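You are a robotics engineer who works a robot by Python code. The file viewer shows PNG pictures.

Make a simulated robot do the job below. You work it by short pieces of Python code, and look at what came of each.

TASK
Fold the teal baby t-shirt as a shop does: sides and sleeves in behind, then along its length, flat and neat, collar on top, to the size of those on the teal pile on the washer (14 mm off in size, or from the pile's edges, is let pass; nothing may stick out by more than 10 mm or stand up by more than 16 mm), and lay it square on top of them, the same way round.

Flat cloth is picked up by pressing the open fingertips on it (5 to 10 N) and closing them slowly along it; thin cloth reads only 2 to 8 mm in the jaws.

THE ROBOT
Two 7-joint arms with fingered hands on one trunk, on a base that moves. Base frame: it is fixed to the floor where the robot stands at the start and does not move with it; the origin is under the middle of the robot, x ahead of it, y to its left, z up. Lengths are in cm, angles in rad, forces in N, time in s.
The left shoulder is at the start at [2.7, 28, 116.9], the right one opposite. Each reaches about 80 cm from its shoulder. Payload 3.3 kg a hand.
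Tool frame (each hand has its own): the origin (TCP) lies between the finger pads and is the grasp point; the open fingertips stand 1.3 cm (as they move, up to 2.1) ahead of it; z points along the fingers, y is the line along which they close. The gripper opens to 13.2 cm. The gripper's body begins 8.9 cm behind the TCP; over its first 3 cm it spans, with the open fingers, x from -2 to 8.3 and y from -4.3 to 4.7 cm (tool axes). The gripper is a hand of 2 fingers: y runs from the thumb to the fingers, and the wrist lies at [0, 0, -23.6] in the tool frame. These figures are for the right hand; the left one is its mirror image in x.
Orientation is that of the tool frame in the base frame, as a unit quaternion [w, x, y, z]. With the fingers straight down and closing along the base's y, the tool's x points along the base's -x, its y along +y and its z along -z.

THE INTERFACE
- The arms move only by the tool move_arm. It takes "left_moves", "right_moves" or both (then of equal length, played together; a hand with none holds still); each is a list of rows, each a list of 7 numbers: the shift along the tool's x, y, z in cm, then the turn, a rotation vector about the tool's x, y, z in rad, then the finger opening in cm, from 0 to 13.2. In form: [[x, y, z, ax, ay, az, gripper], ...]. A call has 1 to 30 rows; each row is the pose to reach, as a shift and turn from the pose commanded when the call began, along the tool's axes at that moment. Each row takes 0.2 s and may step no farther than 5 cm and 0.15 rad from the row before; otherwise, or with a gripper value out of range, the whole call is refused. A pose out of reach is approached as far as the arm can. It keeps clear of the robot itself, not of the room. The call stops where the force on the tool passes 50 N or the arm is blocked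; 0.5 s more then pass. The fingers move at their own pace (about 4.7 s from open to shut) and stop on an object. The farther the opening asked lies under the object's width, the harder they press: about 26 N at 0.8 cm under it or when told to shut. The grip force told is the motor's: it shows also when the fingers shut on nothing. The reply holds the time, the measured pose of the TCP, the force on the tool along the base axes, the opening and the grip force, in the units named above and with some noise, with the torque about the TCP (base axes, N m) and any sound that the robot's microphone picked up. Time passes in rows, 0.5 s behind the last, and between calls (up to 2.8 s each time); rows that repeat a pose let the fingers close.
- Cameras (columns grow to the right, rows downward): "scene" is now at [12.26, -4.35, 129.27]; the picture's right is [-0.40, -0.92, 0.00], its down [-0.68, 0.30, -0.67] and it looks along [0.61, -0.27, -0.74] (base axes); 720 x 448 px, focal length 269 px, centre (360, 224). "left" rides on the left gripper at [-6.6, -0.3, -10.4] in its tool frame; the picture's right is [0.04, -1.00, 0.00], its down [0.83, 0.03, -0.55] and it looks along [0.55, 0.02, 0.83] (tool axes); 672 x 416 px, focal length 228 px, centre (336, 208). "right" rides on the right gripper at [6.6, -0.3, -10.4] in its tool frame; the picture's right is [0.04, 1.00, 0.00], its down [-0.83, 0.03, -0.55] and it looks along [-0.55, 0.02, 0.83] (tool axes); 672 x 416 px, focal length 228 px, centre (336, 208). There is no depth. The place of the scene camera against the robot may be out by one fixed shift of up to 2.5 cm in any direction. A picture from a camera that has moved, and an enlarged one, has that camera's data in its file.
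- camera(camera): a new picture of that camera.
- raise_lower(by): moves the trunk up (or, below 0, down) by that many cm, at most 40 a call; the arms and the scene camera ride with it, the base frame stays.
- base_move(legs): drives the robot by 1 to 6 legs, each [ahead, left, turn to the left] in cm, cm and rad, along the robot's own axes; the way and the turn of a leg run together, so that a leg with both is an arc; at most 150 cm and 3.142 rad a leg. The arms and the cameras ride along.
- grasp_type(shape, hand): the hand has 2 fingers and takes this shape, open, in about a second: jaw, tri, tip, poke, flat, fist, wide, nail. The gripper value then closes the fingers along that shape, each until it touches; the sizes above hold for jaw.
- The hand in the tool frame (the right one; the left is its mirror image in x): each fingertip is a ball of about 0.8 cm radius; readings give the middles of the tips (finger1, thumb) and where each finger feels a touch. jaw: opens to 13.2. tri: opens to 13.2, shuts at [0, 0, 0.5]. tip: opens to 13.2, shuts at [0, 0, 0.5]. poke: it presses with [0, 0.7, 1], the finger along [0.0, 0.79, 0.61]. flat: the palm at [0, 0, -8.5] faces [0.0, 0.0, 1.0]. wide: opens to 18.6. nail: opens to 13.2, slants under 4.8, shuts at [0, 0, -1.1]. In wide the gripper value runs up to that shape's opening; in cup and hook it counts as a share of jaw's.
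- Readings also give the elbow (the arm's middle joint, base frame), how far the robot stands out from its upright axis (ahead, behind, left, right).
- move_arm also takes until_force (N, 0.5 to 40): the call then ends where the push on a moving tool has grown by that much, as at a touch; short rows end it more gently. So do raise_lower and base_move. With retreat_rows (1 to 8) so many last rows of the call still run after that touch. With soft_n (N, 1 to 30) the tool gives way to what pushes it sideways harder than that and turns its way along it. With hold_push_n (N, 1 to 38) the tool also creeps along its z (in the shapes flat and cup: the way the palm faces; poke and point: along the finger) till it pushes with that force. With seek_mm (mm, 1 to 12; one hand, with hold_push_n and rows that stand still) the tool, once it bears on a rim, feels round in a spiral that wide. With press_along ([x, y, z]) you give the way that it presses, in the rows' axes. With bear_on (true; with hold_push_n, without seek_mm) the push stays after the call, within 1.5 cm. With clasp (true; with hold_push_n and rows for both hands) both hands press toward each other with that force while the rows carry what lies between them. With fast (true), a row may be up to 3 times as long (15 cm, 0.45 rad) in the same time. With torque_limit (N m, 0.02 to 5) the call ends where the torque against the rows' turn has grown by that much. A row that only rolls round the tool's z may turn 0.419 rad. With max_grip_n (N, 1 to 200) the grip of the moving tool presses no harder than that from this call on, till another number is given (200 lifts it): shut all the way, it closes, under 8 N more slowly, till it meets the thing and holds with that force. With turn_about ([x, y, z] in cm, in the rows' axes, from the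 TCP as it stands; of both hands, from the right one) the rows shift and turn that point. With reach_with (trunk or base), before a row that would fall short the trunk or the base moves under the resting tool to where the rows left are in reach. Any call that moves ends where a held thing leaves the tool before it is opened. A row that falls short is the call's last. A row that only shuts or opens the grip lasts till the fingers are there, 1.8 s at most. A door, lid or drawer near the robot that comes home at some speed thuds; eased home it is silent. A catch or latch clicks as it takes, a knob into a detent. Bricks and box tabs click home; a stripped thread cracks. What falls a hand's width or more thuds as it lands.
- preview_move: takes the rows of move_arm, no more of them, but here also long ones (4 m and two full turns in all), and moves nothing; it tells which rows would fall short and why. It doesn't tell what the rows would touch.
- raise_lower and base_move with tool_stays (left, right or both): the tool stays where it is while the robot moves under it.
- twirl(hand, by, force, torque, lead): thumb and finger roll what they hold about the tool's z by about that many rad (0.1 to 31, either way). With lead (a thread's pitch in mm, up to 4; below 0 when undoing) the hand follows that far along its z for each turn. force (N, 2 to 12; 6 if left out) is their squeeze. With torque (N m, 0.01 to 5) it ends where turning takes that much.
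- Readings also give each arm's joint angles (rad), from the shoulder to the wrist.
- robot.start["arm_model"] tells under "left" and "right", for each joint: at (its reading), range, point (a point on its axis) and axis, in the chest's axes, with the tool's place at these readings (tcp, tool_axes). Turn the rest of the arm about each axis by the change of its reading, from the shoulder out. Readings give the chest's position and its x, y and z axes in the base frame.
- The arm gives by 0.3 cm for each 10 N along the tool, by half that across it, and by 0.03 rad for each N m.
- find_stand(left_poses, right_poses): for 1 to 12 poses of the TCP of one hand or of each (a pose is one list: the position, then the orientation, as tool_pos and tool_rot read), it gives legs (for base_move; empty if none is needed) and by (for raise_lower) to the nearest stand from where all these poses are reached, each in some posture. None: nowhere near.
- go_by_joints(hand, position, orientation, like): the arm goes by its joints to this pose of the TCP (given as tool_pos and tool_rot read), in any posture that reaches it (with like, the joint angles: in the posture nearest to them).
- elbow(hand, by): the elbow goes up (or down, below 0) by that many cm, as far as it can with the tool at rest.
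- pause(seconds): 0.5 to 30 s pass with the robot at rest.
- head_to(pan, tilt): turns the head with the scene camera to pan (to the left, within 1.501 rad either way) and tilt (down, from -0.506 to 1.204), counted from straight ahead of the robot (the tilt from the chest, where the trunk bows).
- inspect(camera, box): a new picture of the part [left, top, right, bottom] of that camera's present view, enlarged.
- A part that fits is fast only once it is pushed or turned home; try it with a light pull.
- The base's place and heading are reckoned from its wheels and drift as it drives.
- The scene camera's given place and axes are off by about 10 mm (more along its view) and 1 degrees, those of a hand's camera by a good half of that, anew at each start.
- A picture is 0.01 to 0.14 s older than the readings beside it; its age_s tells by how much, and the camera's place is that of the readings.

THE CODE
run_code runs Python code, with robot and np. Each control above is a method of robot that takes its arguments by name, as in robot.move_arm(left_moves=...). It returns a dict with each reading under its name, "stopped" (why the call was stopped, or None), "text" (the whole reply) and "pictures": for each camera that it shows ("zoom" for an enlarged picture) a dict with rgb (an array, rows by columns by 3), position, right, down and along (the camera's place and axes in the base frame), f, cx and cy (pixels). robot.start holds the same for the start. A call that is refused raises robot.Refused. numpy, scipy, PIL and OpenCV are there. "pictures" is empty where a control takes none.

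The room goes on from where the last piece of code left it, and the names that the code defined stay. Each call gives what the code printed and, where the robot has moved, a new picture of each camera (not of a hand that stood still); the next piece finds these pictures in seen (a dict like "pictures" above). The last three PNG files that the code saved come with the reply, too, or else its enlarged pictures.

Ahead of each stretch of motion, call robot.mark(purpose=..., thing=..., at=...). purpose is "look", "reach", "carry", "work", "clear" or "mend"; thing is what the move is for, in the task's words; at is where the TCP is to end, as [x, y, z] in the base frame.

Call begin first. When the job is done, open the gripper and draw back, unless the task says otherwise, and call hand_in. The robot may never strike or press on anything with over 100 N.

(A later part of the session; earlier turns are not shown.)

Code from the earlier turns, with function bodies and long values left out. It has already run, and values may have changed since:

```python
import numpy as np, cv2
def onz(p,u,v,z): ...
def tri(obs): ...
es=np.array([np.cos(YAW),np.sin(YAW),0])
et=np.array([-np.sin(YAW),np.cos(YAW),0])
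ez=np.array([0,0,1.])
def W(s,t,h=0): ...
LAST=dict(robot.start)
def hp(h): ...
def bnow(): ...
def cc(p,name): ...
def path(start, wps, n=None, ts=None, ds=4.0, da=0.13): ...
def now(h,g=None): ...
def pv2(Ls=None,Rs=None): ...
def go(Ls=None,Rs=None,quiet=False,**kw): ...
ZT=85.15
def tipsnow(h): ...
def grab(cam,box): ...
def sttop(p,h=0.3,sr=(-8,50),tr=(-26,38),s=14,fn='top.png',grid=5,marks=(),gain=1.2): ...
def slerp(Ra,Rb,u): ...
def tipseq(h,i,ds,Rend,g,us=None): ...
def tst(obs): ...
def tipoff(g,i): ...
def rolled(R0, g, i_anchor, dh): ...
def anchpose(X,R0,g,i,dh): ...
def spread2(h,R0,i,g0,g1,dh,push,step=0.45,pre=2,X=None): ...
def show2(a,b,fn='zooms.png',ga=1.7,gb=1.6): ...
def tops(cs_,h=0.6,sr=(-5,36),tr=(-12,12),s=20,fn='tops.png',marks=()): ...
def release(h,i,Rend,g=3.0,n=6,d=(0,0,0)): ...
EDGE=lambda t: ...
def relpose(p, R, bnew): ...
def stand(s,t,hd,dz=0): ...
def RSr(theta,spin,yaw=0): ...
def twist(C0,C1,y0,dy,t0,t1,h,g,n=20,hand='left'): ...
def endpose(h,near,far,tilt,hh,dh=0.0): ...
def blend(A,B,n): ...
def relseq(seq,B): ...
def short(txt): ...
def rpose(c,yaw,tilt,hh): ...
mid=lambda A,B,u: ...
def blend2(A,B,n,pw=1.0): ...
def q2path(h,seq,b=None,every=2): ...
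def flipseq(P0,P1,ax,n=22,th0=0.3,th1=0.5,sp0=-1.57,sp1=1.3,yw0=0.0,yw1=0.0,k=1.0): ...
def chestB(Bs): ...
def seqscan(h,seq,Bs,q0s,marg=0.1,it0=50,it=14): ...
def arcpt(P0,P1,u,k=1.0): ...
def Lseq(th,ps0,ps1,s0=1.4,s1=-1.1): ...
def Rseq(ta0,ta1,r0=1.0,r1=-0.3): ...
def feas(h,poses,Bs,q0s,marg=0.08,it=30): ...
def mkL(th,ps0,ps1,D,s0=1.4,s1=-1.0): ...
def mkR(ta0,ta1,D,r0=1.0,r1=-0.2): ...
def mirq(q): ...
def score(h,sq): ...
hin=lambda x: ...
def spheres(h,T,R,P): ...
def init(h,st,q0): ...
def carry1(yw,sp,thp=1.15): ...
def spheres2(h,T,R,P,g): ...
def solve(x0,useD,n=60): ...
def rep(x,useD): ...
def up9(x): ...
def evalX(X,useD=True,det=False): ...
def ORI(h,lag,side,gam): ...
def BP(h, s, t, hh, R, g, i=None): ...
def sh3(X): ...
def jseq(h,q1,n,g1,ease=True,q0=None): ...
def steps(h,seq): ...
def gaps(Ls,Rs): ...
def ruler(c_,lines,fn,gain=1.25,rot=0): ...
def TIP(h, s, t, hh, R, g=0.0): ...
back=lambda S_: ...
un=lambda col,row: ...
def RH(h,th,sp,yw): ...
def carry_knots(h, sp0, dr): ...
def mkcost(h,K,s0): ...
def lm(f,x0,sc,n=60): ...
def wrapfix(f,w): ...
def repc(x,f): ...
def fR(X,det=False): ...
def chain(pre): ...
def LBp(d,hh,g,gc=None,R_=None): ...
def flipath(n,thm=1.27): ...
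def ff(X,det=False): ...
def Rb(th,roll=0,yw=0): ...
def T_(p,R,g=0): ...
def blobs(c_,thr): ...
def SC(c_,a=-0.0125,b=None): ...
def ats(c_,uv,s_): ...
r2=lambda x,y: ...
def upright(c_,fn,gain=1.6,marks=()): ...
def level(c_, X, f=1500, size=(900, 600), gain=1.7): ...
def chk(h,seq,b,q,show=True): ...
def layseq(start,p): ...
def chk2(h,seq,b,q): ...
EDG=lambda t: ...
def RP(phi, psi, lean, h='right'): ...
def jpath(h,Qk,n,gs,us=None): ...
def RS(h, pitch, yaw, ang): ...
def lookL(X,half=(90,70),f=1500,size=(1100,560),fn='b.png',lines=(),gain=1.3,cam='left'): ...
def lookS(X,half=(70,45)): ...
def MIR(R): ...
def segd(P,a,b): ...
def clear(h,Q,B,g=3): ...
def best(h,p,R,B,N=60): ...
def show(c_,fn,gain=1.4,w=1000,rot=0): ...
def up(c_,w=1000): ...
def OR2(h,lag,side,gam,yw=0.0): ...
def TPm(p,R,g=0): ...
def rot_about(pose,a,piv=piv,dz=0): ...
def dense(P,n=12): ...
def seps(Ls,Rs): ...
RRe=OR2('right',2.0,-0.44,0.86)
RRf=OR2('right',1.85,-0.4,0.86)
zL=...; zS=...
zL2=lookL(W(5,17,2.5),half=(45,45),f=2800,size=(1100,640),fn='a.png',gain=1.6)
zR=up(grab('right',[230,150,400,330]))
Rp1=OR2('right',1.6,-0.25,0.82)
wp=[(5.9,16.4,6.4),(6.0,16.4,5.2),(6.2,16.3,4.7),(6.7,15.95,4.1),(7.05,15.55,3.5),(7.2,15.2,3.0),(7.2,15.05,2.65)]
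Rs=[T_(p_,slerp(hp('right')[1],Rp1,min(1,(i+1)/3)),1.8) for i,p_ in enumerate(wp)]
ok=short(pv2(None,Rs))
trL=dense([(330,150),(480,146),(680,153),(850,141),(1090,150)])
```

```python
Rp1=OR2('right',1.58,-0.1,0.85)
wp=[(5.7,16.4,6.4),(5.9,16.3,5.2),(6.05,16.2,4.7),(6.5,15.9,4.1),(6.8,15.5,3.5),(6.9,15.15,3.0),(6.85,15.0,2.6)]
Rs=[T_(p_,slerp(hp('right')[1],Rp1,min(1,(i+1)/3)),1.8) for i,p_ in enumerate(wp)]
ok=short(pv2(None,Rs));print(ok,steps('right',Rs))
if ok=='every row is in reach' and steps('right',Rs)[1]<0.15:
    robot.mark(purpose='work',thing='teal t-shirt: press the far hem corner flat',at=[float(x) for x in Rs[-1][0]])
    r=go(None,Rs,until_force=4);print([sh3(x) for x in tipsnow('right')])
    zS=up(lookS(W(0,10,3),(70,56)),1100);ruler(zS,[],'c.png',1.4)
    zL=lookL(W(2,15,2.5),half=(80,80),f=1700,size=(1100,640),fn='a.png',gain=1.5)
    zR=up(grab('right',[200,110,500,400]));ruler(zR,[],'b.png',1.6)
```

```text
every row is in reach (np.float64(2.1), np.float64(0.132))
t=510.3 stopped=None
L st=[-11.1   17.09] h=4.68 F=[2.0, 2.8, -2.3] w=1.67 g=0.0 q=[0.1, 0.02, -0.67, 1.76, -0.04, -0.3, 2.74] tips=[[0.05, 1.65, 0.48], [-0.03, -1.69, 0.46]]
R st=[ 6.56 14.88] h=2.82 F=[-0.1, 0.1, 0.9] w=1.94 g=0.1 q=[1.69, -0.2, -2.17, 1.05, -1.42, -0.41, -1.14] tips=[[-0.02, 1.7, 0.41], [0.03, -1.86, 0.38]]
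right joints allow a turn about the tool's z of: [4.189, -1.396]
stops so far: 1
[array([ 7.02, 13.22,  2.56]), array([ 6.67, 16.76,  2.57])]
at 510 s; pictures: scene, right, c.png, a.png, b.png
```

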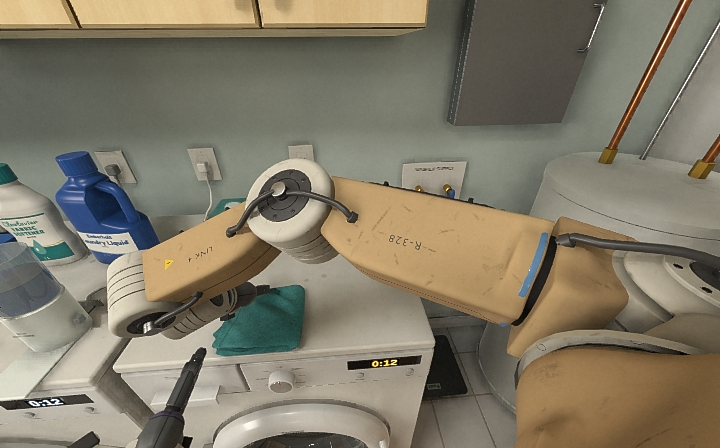

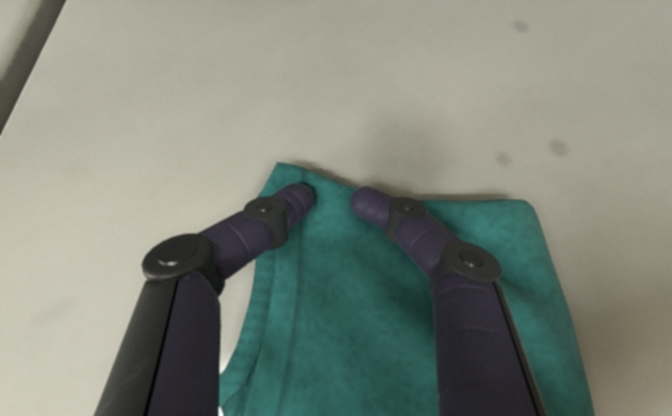

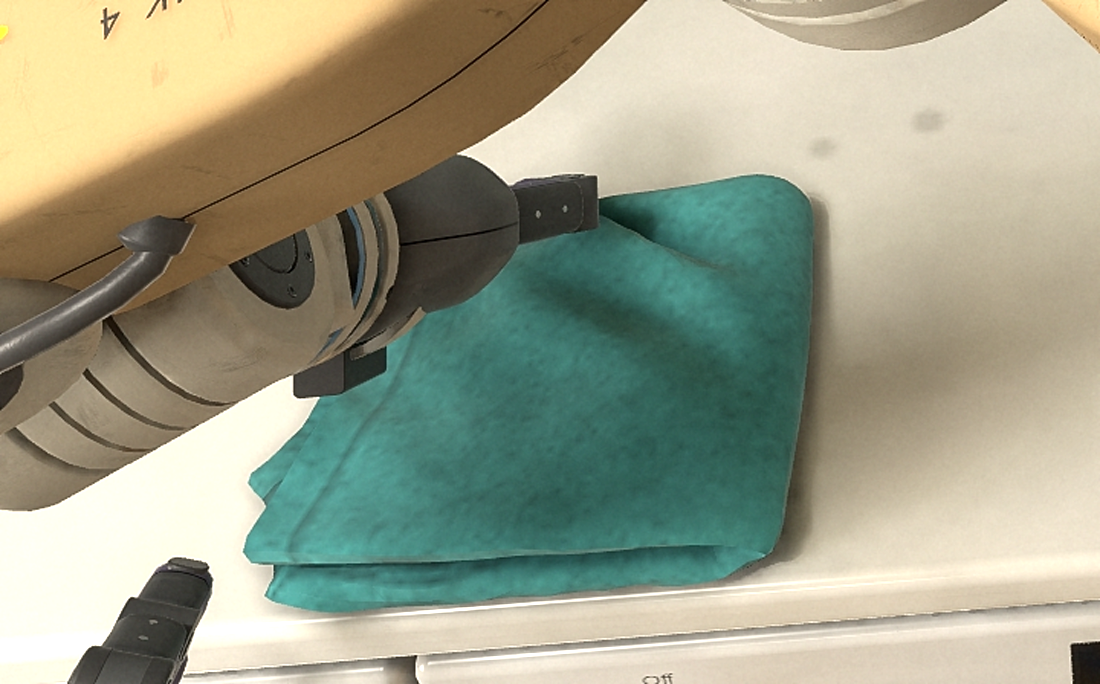

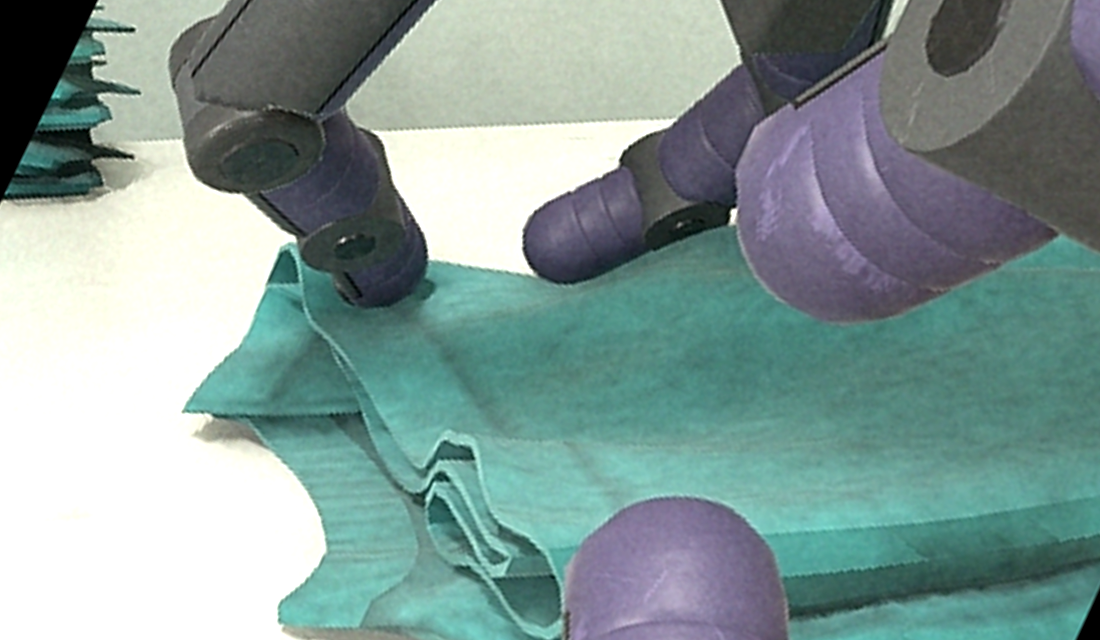

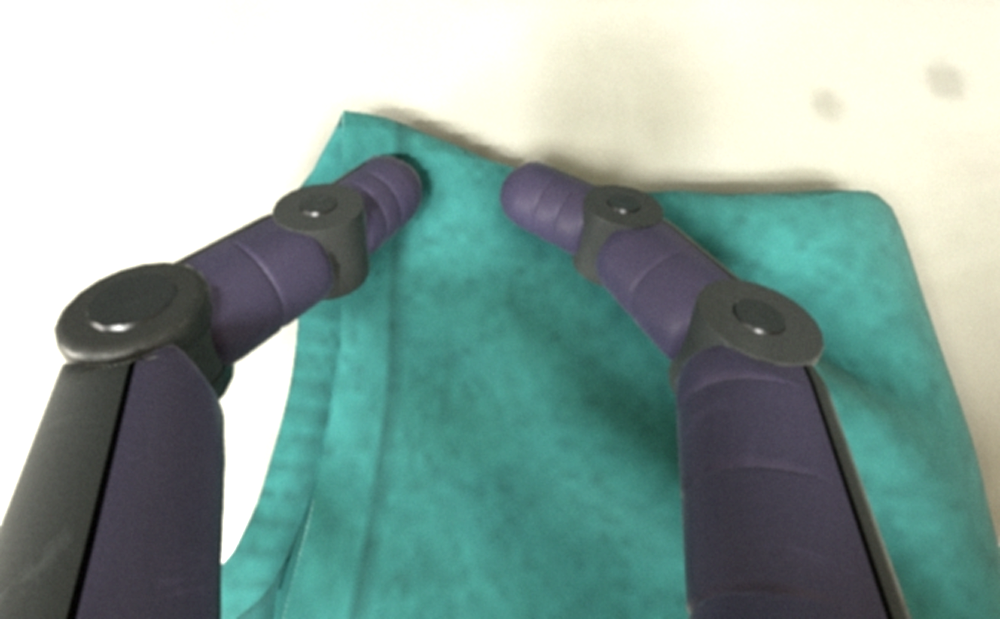

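```python
print('corner',tst([(zR,345,112),(zL,290,244)]),'foot',[ats(zL,(184,411),s_).tolist() for s_ in (3.3,3.8,4.3)])
cR=cc(robot.camera(camera='right')['pictures']['right'],'right');sttop(cR,h=1.6,sr=(-12,14),tr=(-4,26),s=30,grid=2,fn='top.png')
print('hump',[ats(zL,(735,226),s_).tolist() for s_ in (3,4.5,6)],sh3(cR['position']))
for nm,uv in [('far fold corner',(885,195)),('far edge',(760,192)),('far edge',(670,193))]: print(nm,[sh3(onz(zR,*uv,ZT+h_)).tolist() for h_ in (1,2)])
```

```text
corner (array([ 8.4 , 18.06,  2.74]), array([0.08, 0.08])) foot [[3.3, 20.35, 1.16], [3.8, 20.32, 1.02], [4.3, 20.28, 0.88]]
hump [[3.0, 11.62, 3.6], [4.5, 10.99, 3.33], [6.0, 10.35, 3.06]] [ 3.32 14.82 13.91]
far fold corner [[8.87, 2.96, 1.0], [8.44, 3.88, 2.0]]
far edge [[8.46, 6.61, 1.0], [8.06, 7.25, 2.0]]
far edge [[8.07, 9.2, 1.0], [7.7, 9.63, 2.0]]
at 510 s; pictures: top.png
```

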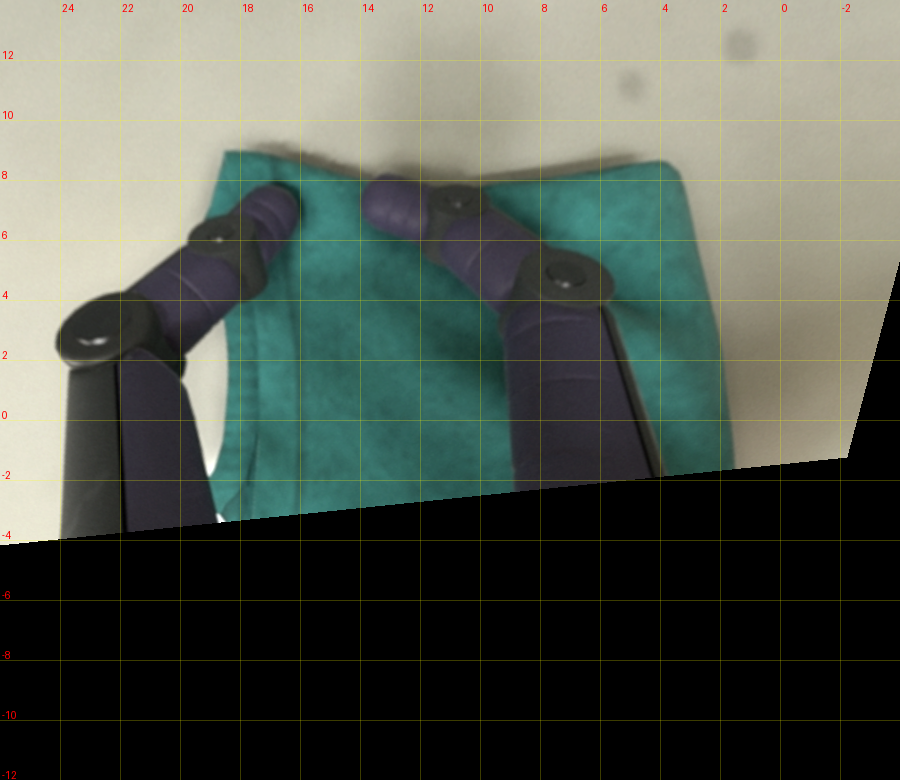

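```python
wp=[(6.9,14.95,2.3),(6.95,14.9,2.05),(6.95,14.9,1.85),(6.95,14.9,1.7),(6.95,14.9,1.55),(6.95,14.9,1.42),(6.95,14.9,1.3),(6.95,14.9,1.2)]
Rs=[T_(p_,Rp1,2.0) for p_ in wp]
r=go(None,Rs,until_force=4.5);print([sh3(x) for x in tipsnow('right')])
zL=lookL(W(2,15,2.0),half=(80,80),f=1700,size=(1100,640),fn='a.png',gain=1.5)
zR=up(grab('right',[200,110,560,400]));ruler(zR,[],'b.png',1.6)
```

```text
t=512.7 stopped=stopped in row 8 (right hand): the force on the tool changed by as much as was asked; the commanded pose now lies on the row's line, as far along as the tool got
L st=[-11.11  17.1 ] h=4.69 F=[2.0, 2.9, -2.3] w=1.67 g=0.0 q=[0.1, 0.02, -0.67, 1.76, -0.04, -0.3, 2.74] tips=[[0.05, 1.65, 0.48], [-0.03, -1.69, 0.46]]
R st=[ 6.61 14.98] h=1.85 F=[-0.7, -0.5, 3.8] w=1.92 g=0.0 q=[1.66, -0.21, -2.19, 1.01, -1.4, -0.41, -1.15] tips=[[-0.02, 1.75, 0.5], [0.04, -1.74, 0.52]]
right joints allow a turn about the tool's z of: [4.189, -1.396]
stops so far: 1
stopped in row 8 (right hand): the force on the tool changed by as much as was asked; the commanded pose now lies on the row's line, as far along as the tool got
[array([ 7.15, 13.27,  1.53]), array([ 6.84, 16.75,  1.51])]
at 513 s; pictures: scene, right, a.png, b.png
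```

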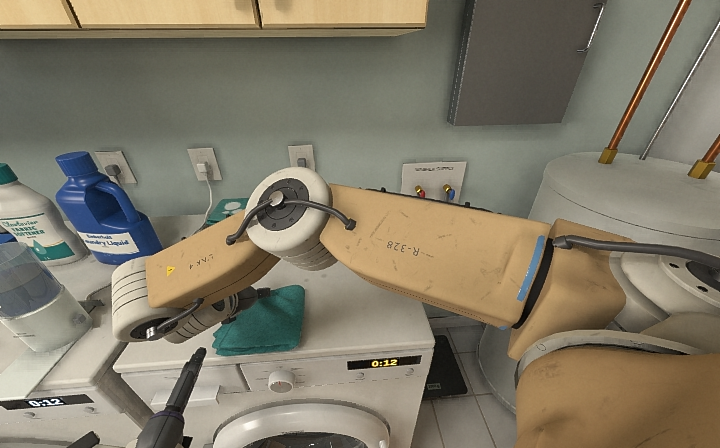

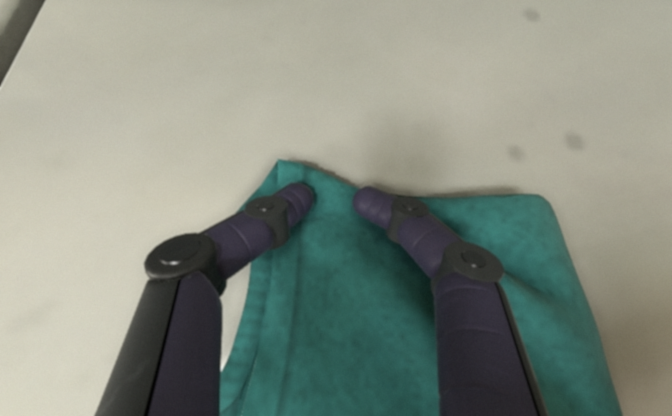

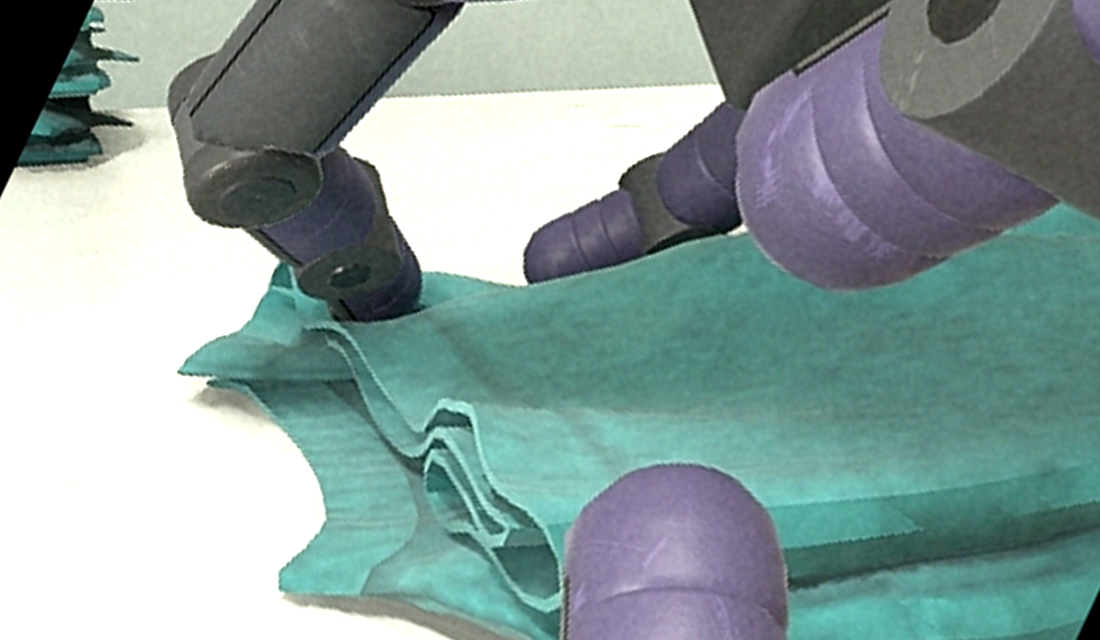

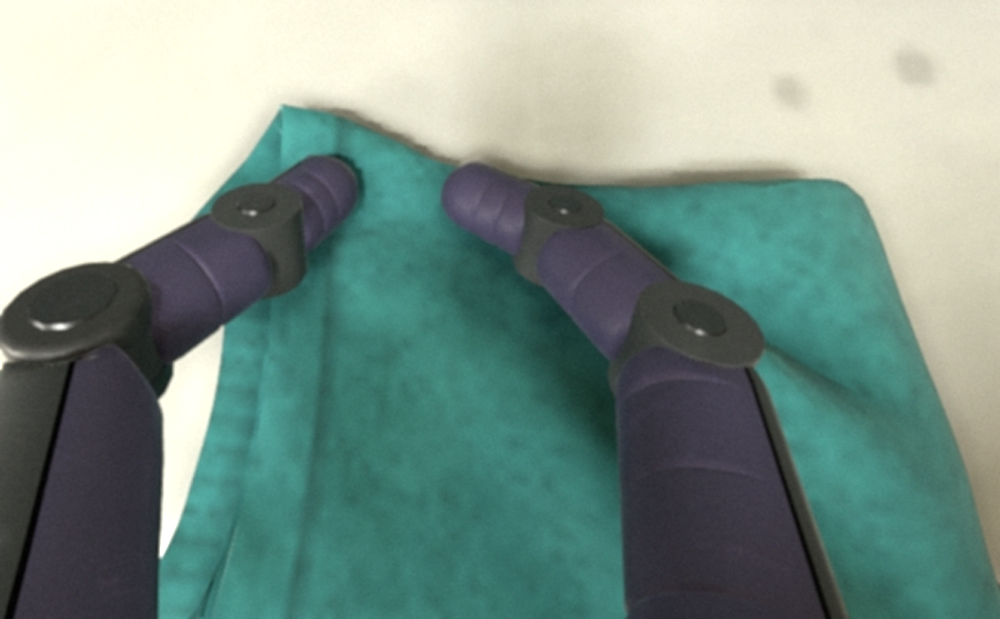

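```python
b0=bnow();qL0=np.array(LAST['left_joint angles']);qR0=np.array(LAST['right_joint angles'])
def plan(gl=1.08,gr=0.55,lagL=2.0,Rend=(1.75,-0.25,0.78),ds=0.5):
    LK=[TPm((-5.0,2.0,1.6),OR2('left',1.28,0,gl,0.06),2.6),TPm((-5.0,3.0,8),OR2('left',1.45,0,gl,0.04),0),TPm((-5+ds,2.5,19),OR2('left',1.57,0,gl,0.0),0),TPm((-5+ds,10,14),OR2('left',1.8,0,gl),0),TPm((-5+ds,17.8,2.8),OR2('left',lagL,0,gl),0)]
    RK=[TPm((6.6,3.6,1.6),OR2('right',1.28,0,gr,0.06),3.0),TPm((6.6,4.0,8),OR2('right',1.45,0,gr,0.04),0),TPm((6.8+ds,2.5,19),OR2('right',1.57,-0.05,gr+0.1),0),TPm((6.8+ds,10,14),OR2('right',1.65,-0.15,gr+0.15),0),TPm((6.8+ds,17.8,2.8),OR2('right',*Rend),0)]
    return LK,RK
for kw in [dict(),dict(gl=1.2,gr=0.65,Rend=(1.75,-0.3,0.85)),dict(gl=1.25,gr=0.7,Rend=(1.85,-0.35,0.9))]:
    LK,RK=plan(**kw)
    La=path(now('left'),[LK[0]],n=12);Ra=path(now('right'),[RK[0]],n=12)
    Lp=path(LK[0],LK[1:],n=16,ts=[3,8,12,16]);Rp_=path(RK[0],RK[1:],n=16,ts=[3,8,12,16])
    print(kw,short(pv2(La+Lp,Ra+Rp_)),gaps(La+Lp,Ra+Rp_)[0][11:])
    for h,S_,q in (('left',La+Lp,qL0),('right',Ra+Rp_,qR0)):
        E,Q=chk2(h,S_,b0,q);print(' ',h,E.max().round(2),Q[[11,19,27]].round(2).tolist(),[x.min().round(1) for x in clear(h,Q[11:],b0)])
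```

```text
{} [('left', '12, 18, 19, 20, 21, 22', " meet the robot's body"), ('right', '28', " meet the robot's body")] [2.6 2.6 2.6 2.6 2.2 1.9 1.6 1.2 0.8 0.6 0.5 0.6 0.7 0.7 0.8 1.  1.3]
  left 0.78 [[0.62, -0.32, -1.59, 1.37, 0.77, -1.01, 1.64], [0.95, -0.32, -0.97, 1.7, -0.81, -1.31, 2.92], [0.69, 0.07, -0.77, 1.42, -0.6, -0.49, 2.69]] [np.float64(21.5), np.float64(6.0), np.float64(-3.4)]
  right 0.49 [[1.83, 0.52, -2.08, 1.96, -1.21, -0.58, -0.91], [2.37, 0.24, -2.2, 1.84, -1.39, 0.08, -1.0], [1.77, -0.32, -2.49, 0.9, -1.18, -0.0, -1.38]] [np.float64(23.2), np.float64(7.4), np.float64(3.0)]
{'gl': 1.2, 'gr': 0.65, 'Rend': (1.75, -0.3, 0.85)} [('left', '12', " meet the robot's body")] [ 1.9  1.9  2.   2.   1.6  1.2  0.8  0.4 -0.1 -0.2 -0.3 -0.2 -0.   0.3
  0.7  1.3  1.8]
  left 0.03 [[0.36, -0.32, -1.38, 1.38, 0.75, -0.67, 1.33], [0.7, -0.32, -1.15, 1.79, 0.32, -1.26, 1.83], [0.38, -0.24, -0.26, 1.42, -0.66, -0.62, 2.08]] [np.float64(22.2), np.float64(5.6), np.float64(-6.6)]
  right 0.03 [[1.82, 0.41, -2.14, 1.98, -1.3, -0.66, -0.72], [2.38, 0.17, -2.24, 1.91, -1.39, 0.02, -0.88], [1.78, -0.31, -2.48, 1.01, -1.17, -0.12, -1.33]] [np.float64(23.4), np.float64(6.7), np.float64(3.1)]
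{'gl': 1.25, 'gr': 0.7, 'Rend': (1.85, -0.35, 0.9)} [('left', '12', " meet the robot's body")] [ 1.4  1.4  1.5  1.5  1.1  0.7  0.2 -0.2 -0.6 -0.7 -0.7 -0.7 -0.5 -0.1
  0.4  0.9  1.5]
  left 0.02 [[0.3, -0.31, -1.32, 1.38, 0.7, -0.56, 1.29], [0.65, -0.32, -1.18, 1.79, 0.45, -1.18, 1.7], [0.34, -0.24, -0.27, 1.43, -0.61, -0.55, 2.04]] [np.float64(22.6), np.float64(5.5), np.float64(-7.4)]
  right 0.36 [[1.82, 0.35, -2.18, 1.98, -1.35, -0.69, -0.62], [2.39, 0.13, -2.27, 1.94, -1.39, -0.01, -0.82], [1.76, -0.32, -2.49, 1.0, -1.19, -0.15, -1.42]] [np.float64(23.4), np.float64(6.4), np.float64(3.0)]
at 513 s; pictures: scene
```

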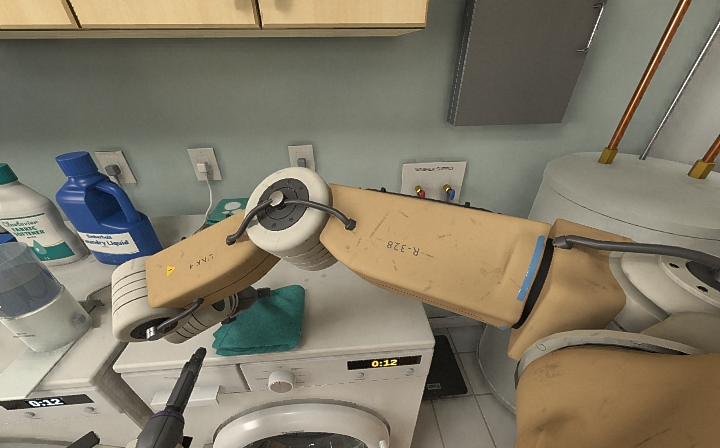

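```python
def plan2(gl,sl,gr,sr,ta=3.0,ds=0.0,lagL=1.95,lagR=1.75):
    LK=[TPm((-5.0,2.0,1.6),OR2('left',1.28,sl,gl,0.06),2.6),TPm((-5.0,3.5,8),OR2('left',1.45,sl,gl,0.04),0),TPm((-5+ds,ta,19),OR2('left',1.57,sl,gl,0.0),0),TPm((-5+ds,ta+7,13.5),OR2('left',1.8,sl,gl),0),TPm((-5+ds,ta+15.3,2.8),OR2('left',lagL,sl,gl),0)]
    RK=[TPm((6.6,3.6,1.6),OR2('right',1.28,sr,gr,0.06),3.0),TPm((6.6,4.3,8),OR2('right',1.45,sr,gr,0.04),0),TPm((6.8+ds,ta,19),OR2('right',1.57,sr,gr),0),TPm((6.8+ds,ta+7,13.5),OR2('right',1.65,sr,gr+0.05),0),TPm((6.8+ds,ta+15.3,2.8),OR2('right',lagR,sr-0.05,gr+0.15),0)]
    return LK,RK
for a in [(1.15,0.2,0.7,-0.25),(1.15,0.3,0.7,-0.3),(1.05,0.3,0.75,-0.35),(1.2,0.3,0.8,-0.35),(1.15,0.4,0.75,-0.4)]:
    LK,RK=plan2(*a)
    La=path(now('left'),[LK[0]],n=12);Ra=path(now('right'),[RK[0]],n=12)
    Lp=path(LK[0],LK[1:],n=16,ts=[3,8,12,16]);Rp_=path(RK[0],RK[1:],n=16,ts=[3,8,12,16])
    print(a,short(pv2(La+Lp,Ra+Rp_)),gaps(La+Lp,Ra+Rp_)[0][11::2])
    for h,S_,q in (('left',La+Lp,qL0),('right',Ra+Rp_,qR0)):
        E,Q=chk2(h,S_,b0,q);print(' ',h,E.max().round(2),Q[[11,19,27]].round(2).tolist(),[x.min().round(1) for x in clear(h,Q[11:],b0)])
```

```text
(1.15, 0.2, 0.7, -0.25) every row is in reach [1.2 1.6 1.6 1.8 1.9 2.1 2.4 2.4 2.5]
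  left 0.01 [[0.5, -0.19, -1.3, 1.52, 0.34, -0.85, 1.58], [0.73, -0.32, -0.73, 1.77, -0.85, -1.15, 2.51], [0.59, -0.03, -0.43, 1.26, -0.82, -0.33, 2.26]] [np.float64(20.6), np.float64(5.8), np.float64(-2.3)]
  right 0.03 [[1.82, 0.47, -2.25, 2.1, -1.16, -0.92, -0.93], [2.36, 0.33, -2.14, 2.01, -1.39, -0.09, -1.06], [1.75, -0.32, -2.44, 0.96, -1.2, -0.14, -1.37]] [np.float64(22.8), np.float64(5.7), np.float64(3.0)]
(1.15, 0.3, 0.7, -0.3) every row is in reach [2.  2.4 2.5 2.7 2.8 3.1 3.5 3.6 3.4]
  left 0.02 [[0.56, -0.14, -1.24, 1.55, 0.07, -0.84, 1.74], [0.75, -0.32, -0.63, 1.72, -1.02, -1.03, 2.54], [0.65, -0.04, -0.38, 1.11, -0.92, -0.21, 2.17]] [np.float64(19.0), np.float64(5.3), np.float64(-0.8)]
  right 0.03 [[1.82, 0.51, -2.27, 2.12, -1.08, -0.96, -1.03], [2.36, 0.36, -2.12, 2.04, -1.39, -0.13, -1.1], [1.77, -0.27, -2.4, 1.05, -1.19, -0.22, -1.38]] [np.float64(23.2), np.float64(5.5), np.float64(3.7)]
(1.05, 0.3, 0.75, -0.35) every row is in reach [0.9 1.3 1.3 1.6 1.7 2.2 2.8 3.2 3. ]
  left 0.03 [[0.62, -0.18, -1.24, 1.53, -0.01, -0.98, 1.84], [0.94, -0.32, -0.66, 1.63, -1.22, -1.0, 2.85], [0.74, -0.01, -0.47, 1.1, -0.95, -0.23, 2.29]] [np.float64(17.6), np.float64(5.6), np.float64(-1.5)]
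  right 0.03 [[1.81, 0.46, -2.34, 2.13, -1.08, -1.07, -0.99], [2.36, 0.37, -2.13, 2.12, -1.39, -0.21, -1.07], [1.78, -0.23, -2.38, 1.16, -1.18, -0.34, -1.35]] [np.float64(23.4), np.float64(4.8), np.float64(4.2)]
(1.2, 0.3, 0.8, -0.35) every row is in reach [1.8 2.3 2.4 2.6 2.7 3.2 3.5 3.  2.6]
  left 0.02 [[0.53, -0.12, -1.23, 1.55, 0.09, -0.77, 1.71], [0.67, -0.32, -0.63, 1.75, -0.9, -1.01, 2.39], [0.61, -0.06, -0.33, 1.11, -0.91, -0.19, 2.1]] [np.float64(19.8), np.float64(5.1), np.float64(-0.6)]
  right 0.02 [[1.79, 0.37, -2.36, 2.12, -1.24, -1.12, -0.76], [2.37, 0.33, -2.17, 2.16, -1.39, -0.26, -0.99], [1.77, -0.25, -2.42, 1.19, -1.19, -0.38, -1.3]] [np.float64(23.5), np.float64(4.4), np.float64(3.9)]
(1.15, 0.4, 0.75, -0.4) every row is in reach [3.  3.4 3.4 3.7 3.8 4.3 4.1 3.7 3.2]
  left 0.03 [[0.62, -0.1, -1.18, 1.54, -0.19, -0.78, 1.9], [0.81, -0.27, -0.61, 1.67, -1.09, -0.86, 2.57], [0.74, -0.02, -0.42, 0.92, -0.98, -0.03, 2.09]] [np.float64(17.6), np.float64(4.7), np.float64(1.5)]
  right 0.03 [[1.83, 0.5, -2.39, 2.15, -0.92, -1.12, -1.15], [2.35, 0.41, -2.11, 2.16, -1.39, -0.25, -1.11], [1.78, -0.18, -2.35, 1.23, -1.17, -0.41, -1.39]] [np.float64(23.6), np.float64(4.6), np.float64(5.0)]
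at 513 s; pictures: scene
```

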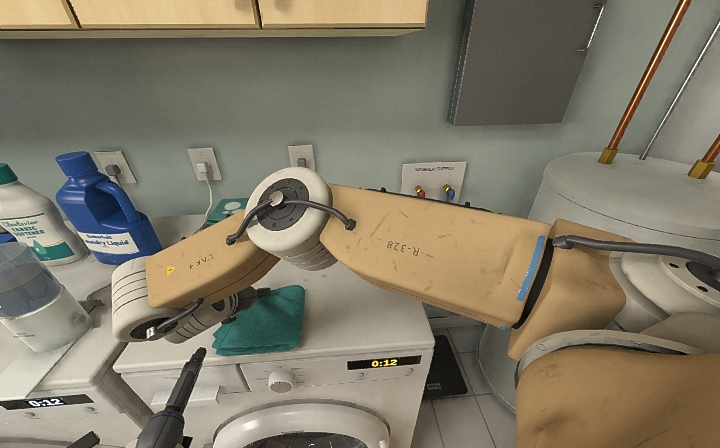

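```python
RLp=OR2('left',1.28,0.3,1.15,0.06);RRp=OR2('right',1.28,-0.28,0.7,0.06)
pR,RR_,_=now('right');n=16
Rs=[(pR+0.7*ez,RR_,2.0),(pR+1.9*ez,RR_,2.0)]
Rs+=path(Rs[-1],[T_((7,11,6.5),slerp(RR_,RRp,0.35),2.5),T_((6.6,3.8,5.8),RRp,3.0)],n=n-2,ts=[0.4,1])
Ls=path(now('left'),[T_((-10.5,11,6.2),slerp(hp('left')[1],RLp,0.45),2.2),T_((-8.5,4.5,6.2),slerp(hp('left')[1],RLp,0.85),2.5),T_((-6.0,2.0,5.3),RLp,2.6)],n=n,ts=[0.45,0.8,1])
gp=gaps(Ls,Rs);ok=short(pv2(Ls,Rs));print(gp,steps('left',Ls),steps('right',Rs),ok)
if ok=='every row is in reach' and gp[0].min()>1.0 and steps('left',Ls)[1]<0.15:
    robot.mark(purpose='reach',thing='teal t-shirt: corners of the fold',at=[float(x) for x in W(6.6,3.6,2)])
    r=go(Ls,Rs)
    cR=cc(r['pictures']['right'],'right');sttop(cR,h=1.6,sr=(-12,14),tr=(-4,26),s=30,grid=2,fn='top.png')
    cL=cc(r['pictures']['left'],'left');sttop(cL,h=1.6,sr=(-12,14),tr=(-4,26),s=30,grid=2,fn='a.png')
    zS=up(lookS(W(0,10,3),(70,56)),1100);ruler(zS,[],'c.png',1.4)
```

```text
(array([3.4, 4.1, 4.6, 5.1, 5.5, 5.9, 6.2, 6.4, 5.9, 5.2, 4.4, 3.7, 3.1,
       2.8, 2.6, 2.4]), {'left': array([4.3, 4.6, 4.8, 5. , 5.2, 5.4, 5.5, 5.5, 5.5, 5.5, 5.5, 5.5, 5.3,
       4.9, 4.3, 3.8]), 'right': array([1.3, 2.5, 3.3, 4. , 4.6, 5.1, 5.4, 5.4, 5.3, 5.2, 5.2, 5. , 4.9,
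       4.7, 4.5, 4.2])}) (np.float64(1.32), np.float64(0.109)) (np.float64(1.2), np.float64(0.03)) every row is in reach
t=516.9 stopped=None
L st=[-6.34  2.  ] h=5.47 F=[2.0, 2.2, -1.6] w=2.62 g=0.1 q=[0.59, -0.12, -1.19, 1.7, -0.01, -0.99, 1.79] tips=[[-0.06, 2.11, 0.51], [0.09, -2.12, 0.35]]
R st=[6.29 3.48] h=6.02 F=[0.1, -0.2, 0.7] w=2.79 g=0.0 q=[1.98, 0.45, -2.26, 2.18, -1.19, -0.81, -0.87] tips=[[-0.01, 2.3, 0.65], [0.04, -2.35, 0.58]]
left joints allow a turn about the tool's z of: [3.142, 0.0]
right joints allow a turn about the tool's z of: [3.84, -2.094]
stops so far: 1
Traceback (most recent call last):
  File "code337", line 10, in <module>
    cR=cc(r['pictures']['right'],'right');sttop(cR,h=1.6,sr=(-12,14),tr=(-4,26),s=30,grid=2,fn='top.png')
          ~~~~~~~~~~~~~^^^^^^^^^
KeyError: 'right'
at 517 s; pictures: scene, right, left
```

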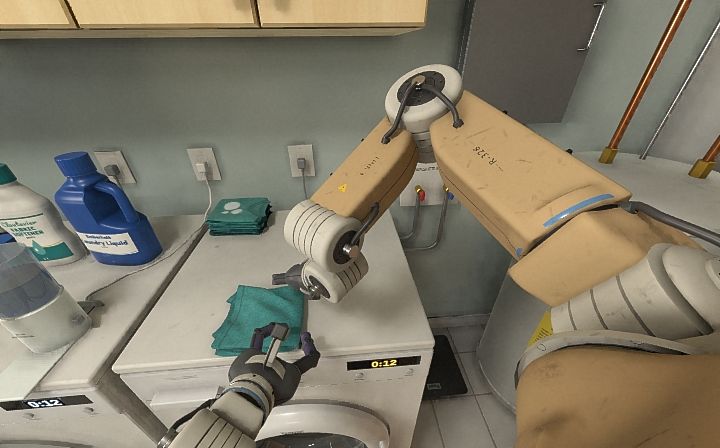

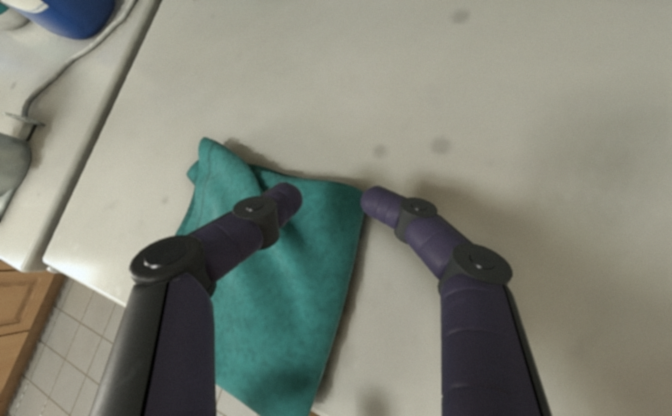

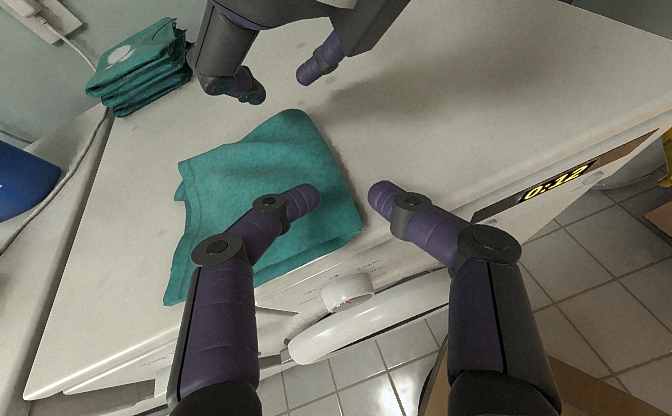

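```python
zR=up(grab('right',[170,110,430,416]),1000);ruler(zR,[],'b.png',1.6)
zL=up(grab('left',[150,90,400,320]),1000);ruler(zL,[],'a.png',1.5)
zS=up(lookS(W(0,10,3),(70,56)),1100);ruler(zS,[],'c.png',1.4)
print(sh3(zR['position']),sh3(zL['position']))
```

```text
[ 4.88 -0.27 16.81] [-12.96   0.89  15.87]
at 517 s; pictures: b.png, a.png, c.png
```

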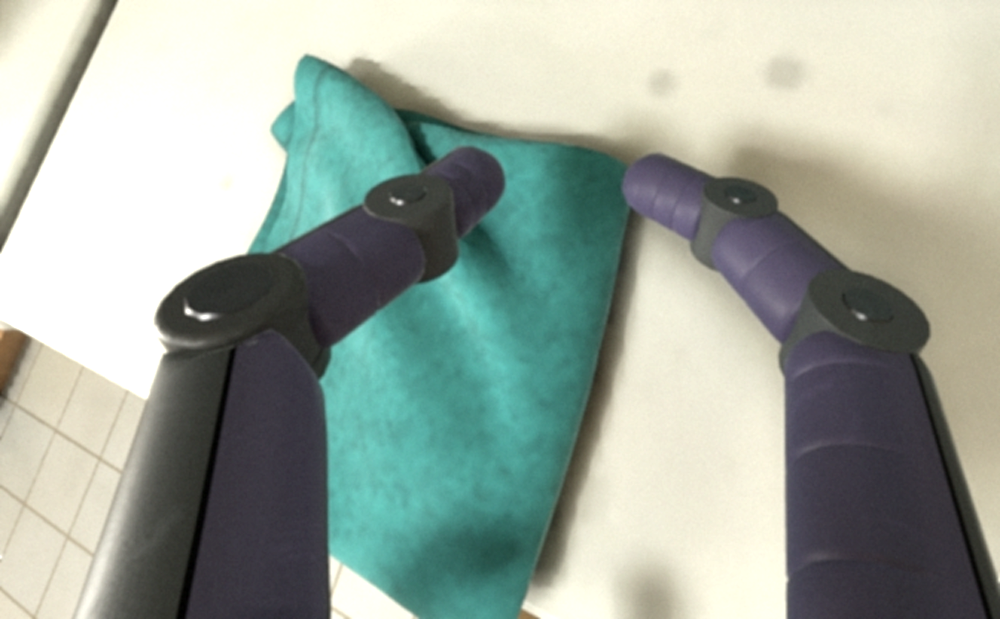

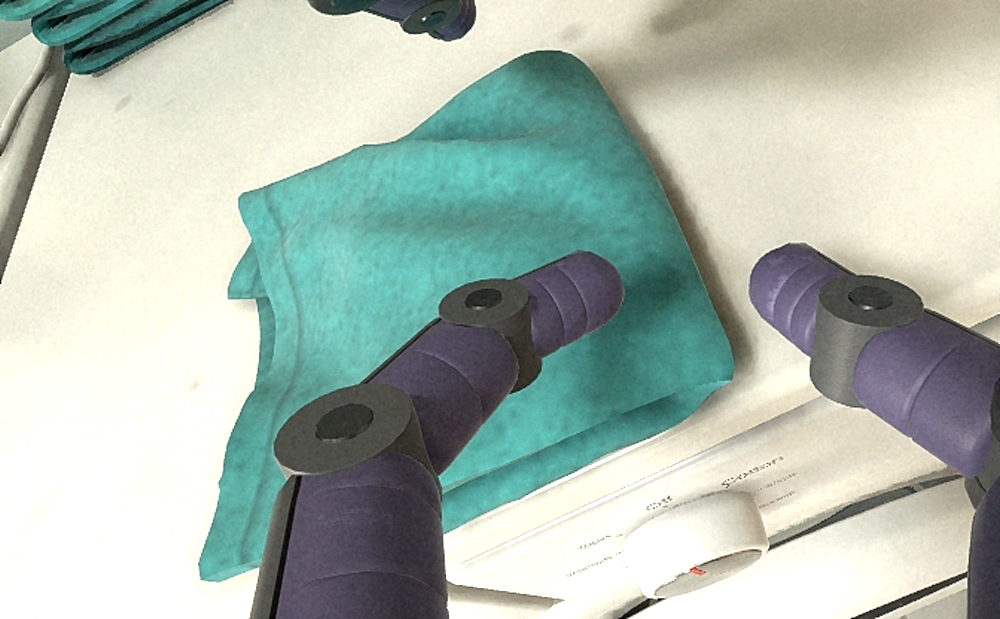

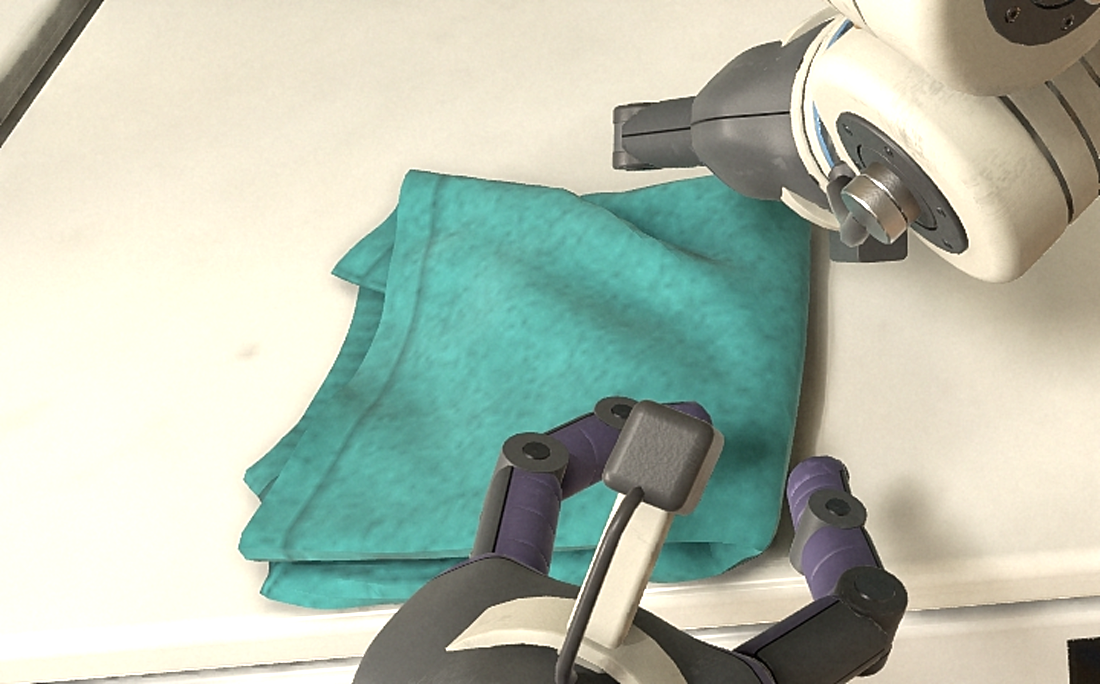

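```python
print('far hem',tst([(zR,307,55),(zL,243,194),(zS,409,171)]),'foot',tst([(zR,272,130),(zL,229,298),(zS,332,273)]))
print('near hem',tst([(zL,201,579),(zS,245,557)]),'neck near',sh3(onz(zS,245,473,ZT+0.2)))
print('near fold',tst([(zL,733,380),(zS,766,550)]))
print('ridge end',tst([(zR,398,112),(zS,578,194)]),tst([(zL,365,145),(zS,575,192)]))
for nm,c_,uvs in [('R',zR,[(630,210),(615,280),(592,380),(560,490),(528,590)]),('L',zL,[(600,80),(650,165),(700,275),(730,350)]),('S',zS,[(808,260),(800,400),(780,520)])]:
    for h_ in (1.0,1.5): print(nm,h_,[sh3(onz(c_,*uv,ZT+h_))[:2].tolist() for uv in uvs])
print('far fold corner',[sh3(onz(zR,600,152,ZT+h_)).tolist() for h_ in (1.5,2.5)],[sh3(onz(zL,548,51,ZT+h_)).tolist() for h_ in (2,2.5,3)])
```

```text
far hem (array([ 8.79, 18.26,  2.11]), array([0.05, 0.08, 0.1 ])) foot (array([ 5.25, 20.17,  0.57]), array([0.08, 0.07, 0.1 ]))
near hem (array([-7.03, 16.99,  2.56]), array([0.22, 0.22])) neck near [-2.85 19.69  0.2 ]
near fold (array([-6.35,  1.89,  1.22]), array([0.09, 0.09]))
ridge end (array([ 7.32, 11.62,  2.68]), array([0.42, 0.42])) (array([ 6.08, 11.01,  3.57]), array([0.13, 0.13]))
R 1.0 [[6.98, 2.83], [4.53, 2.49], [1.2, 2.09], [-2.34, 1.87], [-5.41, 1.76]]
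R 1.5 [[6.91, 2.73], [4.54, 2.41], [1.31, 2.01], [-2.11, 1.8], [-5.09, 1.7]]
L 1.0 [[7.19, 2.8], [2.05, 2.11], [-2.84, 1.82], [-5.47, 1.77]]
L 1.5 [[6.52, 2.74], [1.54, 2.07], [-3.18, 1.79], [-5.72, 1.74]]
S 1.0 [[5.22, 2.65], [-0.76, 1.85], [-5.12, 1.67]]
S 1.5 [[4.77, 2.51], [-1.13, 1.71], [-5.45, 1.53]]
far fold corner [[8.54, 4.45, 1.5], [8.3, 4.14, 2.5]] [[8.74, 4.22, 2.0], [7.96, 4.1, 2.5], [7.17, 3.98, 3.0]]
at 517 s; pictures: none, as the robot has not moved
```

```python
gL,gR=2.45,2.7
La=BP('left',-5.35,0.35,0.97,RLp,gL,1);Ra=BP('right',7.35,1.35,1.0,RRp,gR,0)
print([sh3(La[0]+La[1]@tipoff(gL,i)) for i in (0,1)],[sh3(Ra[0]+Ra[1]@tipoff(gR,i)) for i in (0,1)])
hs=[2.8,2.0,1.3,0.8,0.4,0.15,0.0]
Ls=[(La[0]+x*ez-0.25*x*es*(x>1.5)*0.5,RLp,gL) for x in hs];Rs=[(Ra[0]+(x+0.3*(x>2.5))*ez,RRp,gR) for x in hs]
gp=gaps(Ls,Rs);ok=short(pv2(Ls,Rs));print(gp,ok)
if ok=='every row is in reach' and gp[0].min()>1.0:
    r=go(Ls,Rs,until_force=3.0);print([sh3(x) for x in tipsnow('left')],[sh3(x) for x in tipsnow('right')])
    zR=up(grab('right',[220,110,450,300]),1000);ruler(zR,[],'b.png',1.6)
    zL=up(grab('left',[220,60,450,280]),1000);ruler(zL,[],'a.png',1.5)
    zS=up(lookS(W(0,8,3),(60,50)),1100);ruler(zS,[],'c.png',1.4)
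```

```text
[array([-4.38,  4.12,  2.08]), array([-5.35,  0.35,  0.97])] [array([7.35, 1.35, 1.  ]), array([5.93, 5.23, 2.18])]
(array([2.6, 2.4, 2.3, 2.3, 2.3, 2.3, 2.3]), {'left': array([2.9, 2.1, 1.4, 0.9, 0.5, 0.2, 0.1]), 'right': array([3.2, 2.1, 1.4, 0.9, 0.5, 0.2, 0.1])}) every row is in reach
t=519.9 stopped=None
L st=[-5.31  2.29] h=1.74 F=[2.2, 2.0, -1.4] w=2.56 g=0.0 q=[0.58, -0.11, -1.25, 1.57, 0.05, -0.84, 1.79] tips=[[-0.06, 2.11, 0.51], [-0.04, -1.95, 0.48]]
R st=[6.38 3.03] h=1.90 F=[-0.2, 0.0, 0.9] w=2.64 g=0.0 q=[1.8, 0.49, -2.22, 2.11, -1.18, -0.95, -0.96] tips=[[0.0, 2.18, 0.61], [0.01, -2.24, 0.52]]
left joints allow a turn about the tool's z of: [2.967, 0.0]
right joints allow a turn about the tool's z of: [4.189, -2.094]
stops so far: 1
[array([-4.34,  4.19,  2.14]), array([-5.34,  0.42,  1.02])] [array([7.47, 1.32, 0.9 ]), array([5.97, 5.28, 2.17])]
at 520 s; pictures: scene, right, left, b.png, a.png, c.png
```

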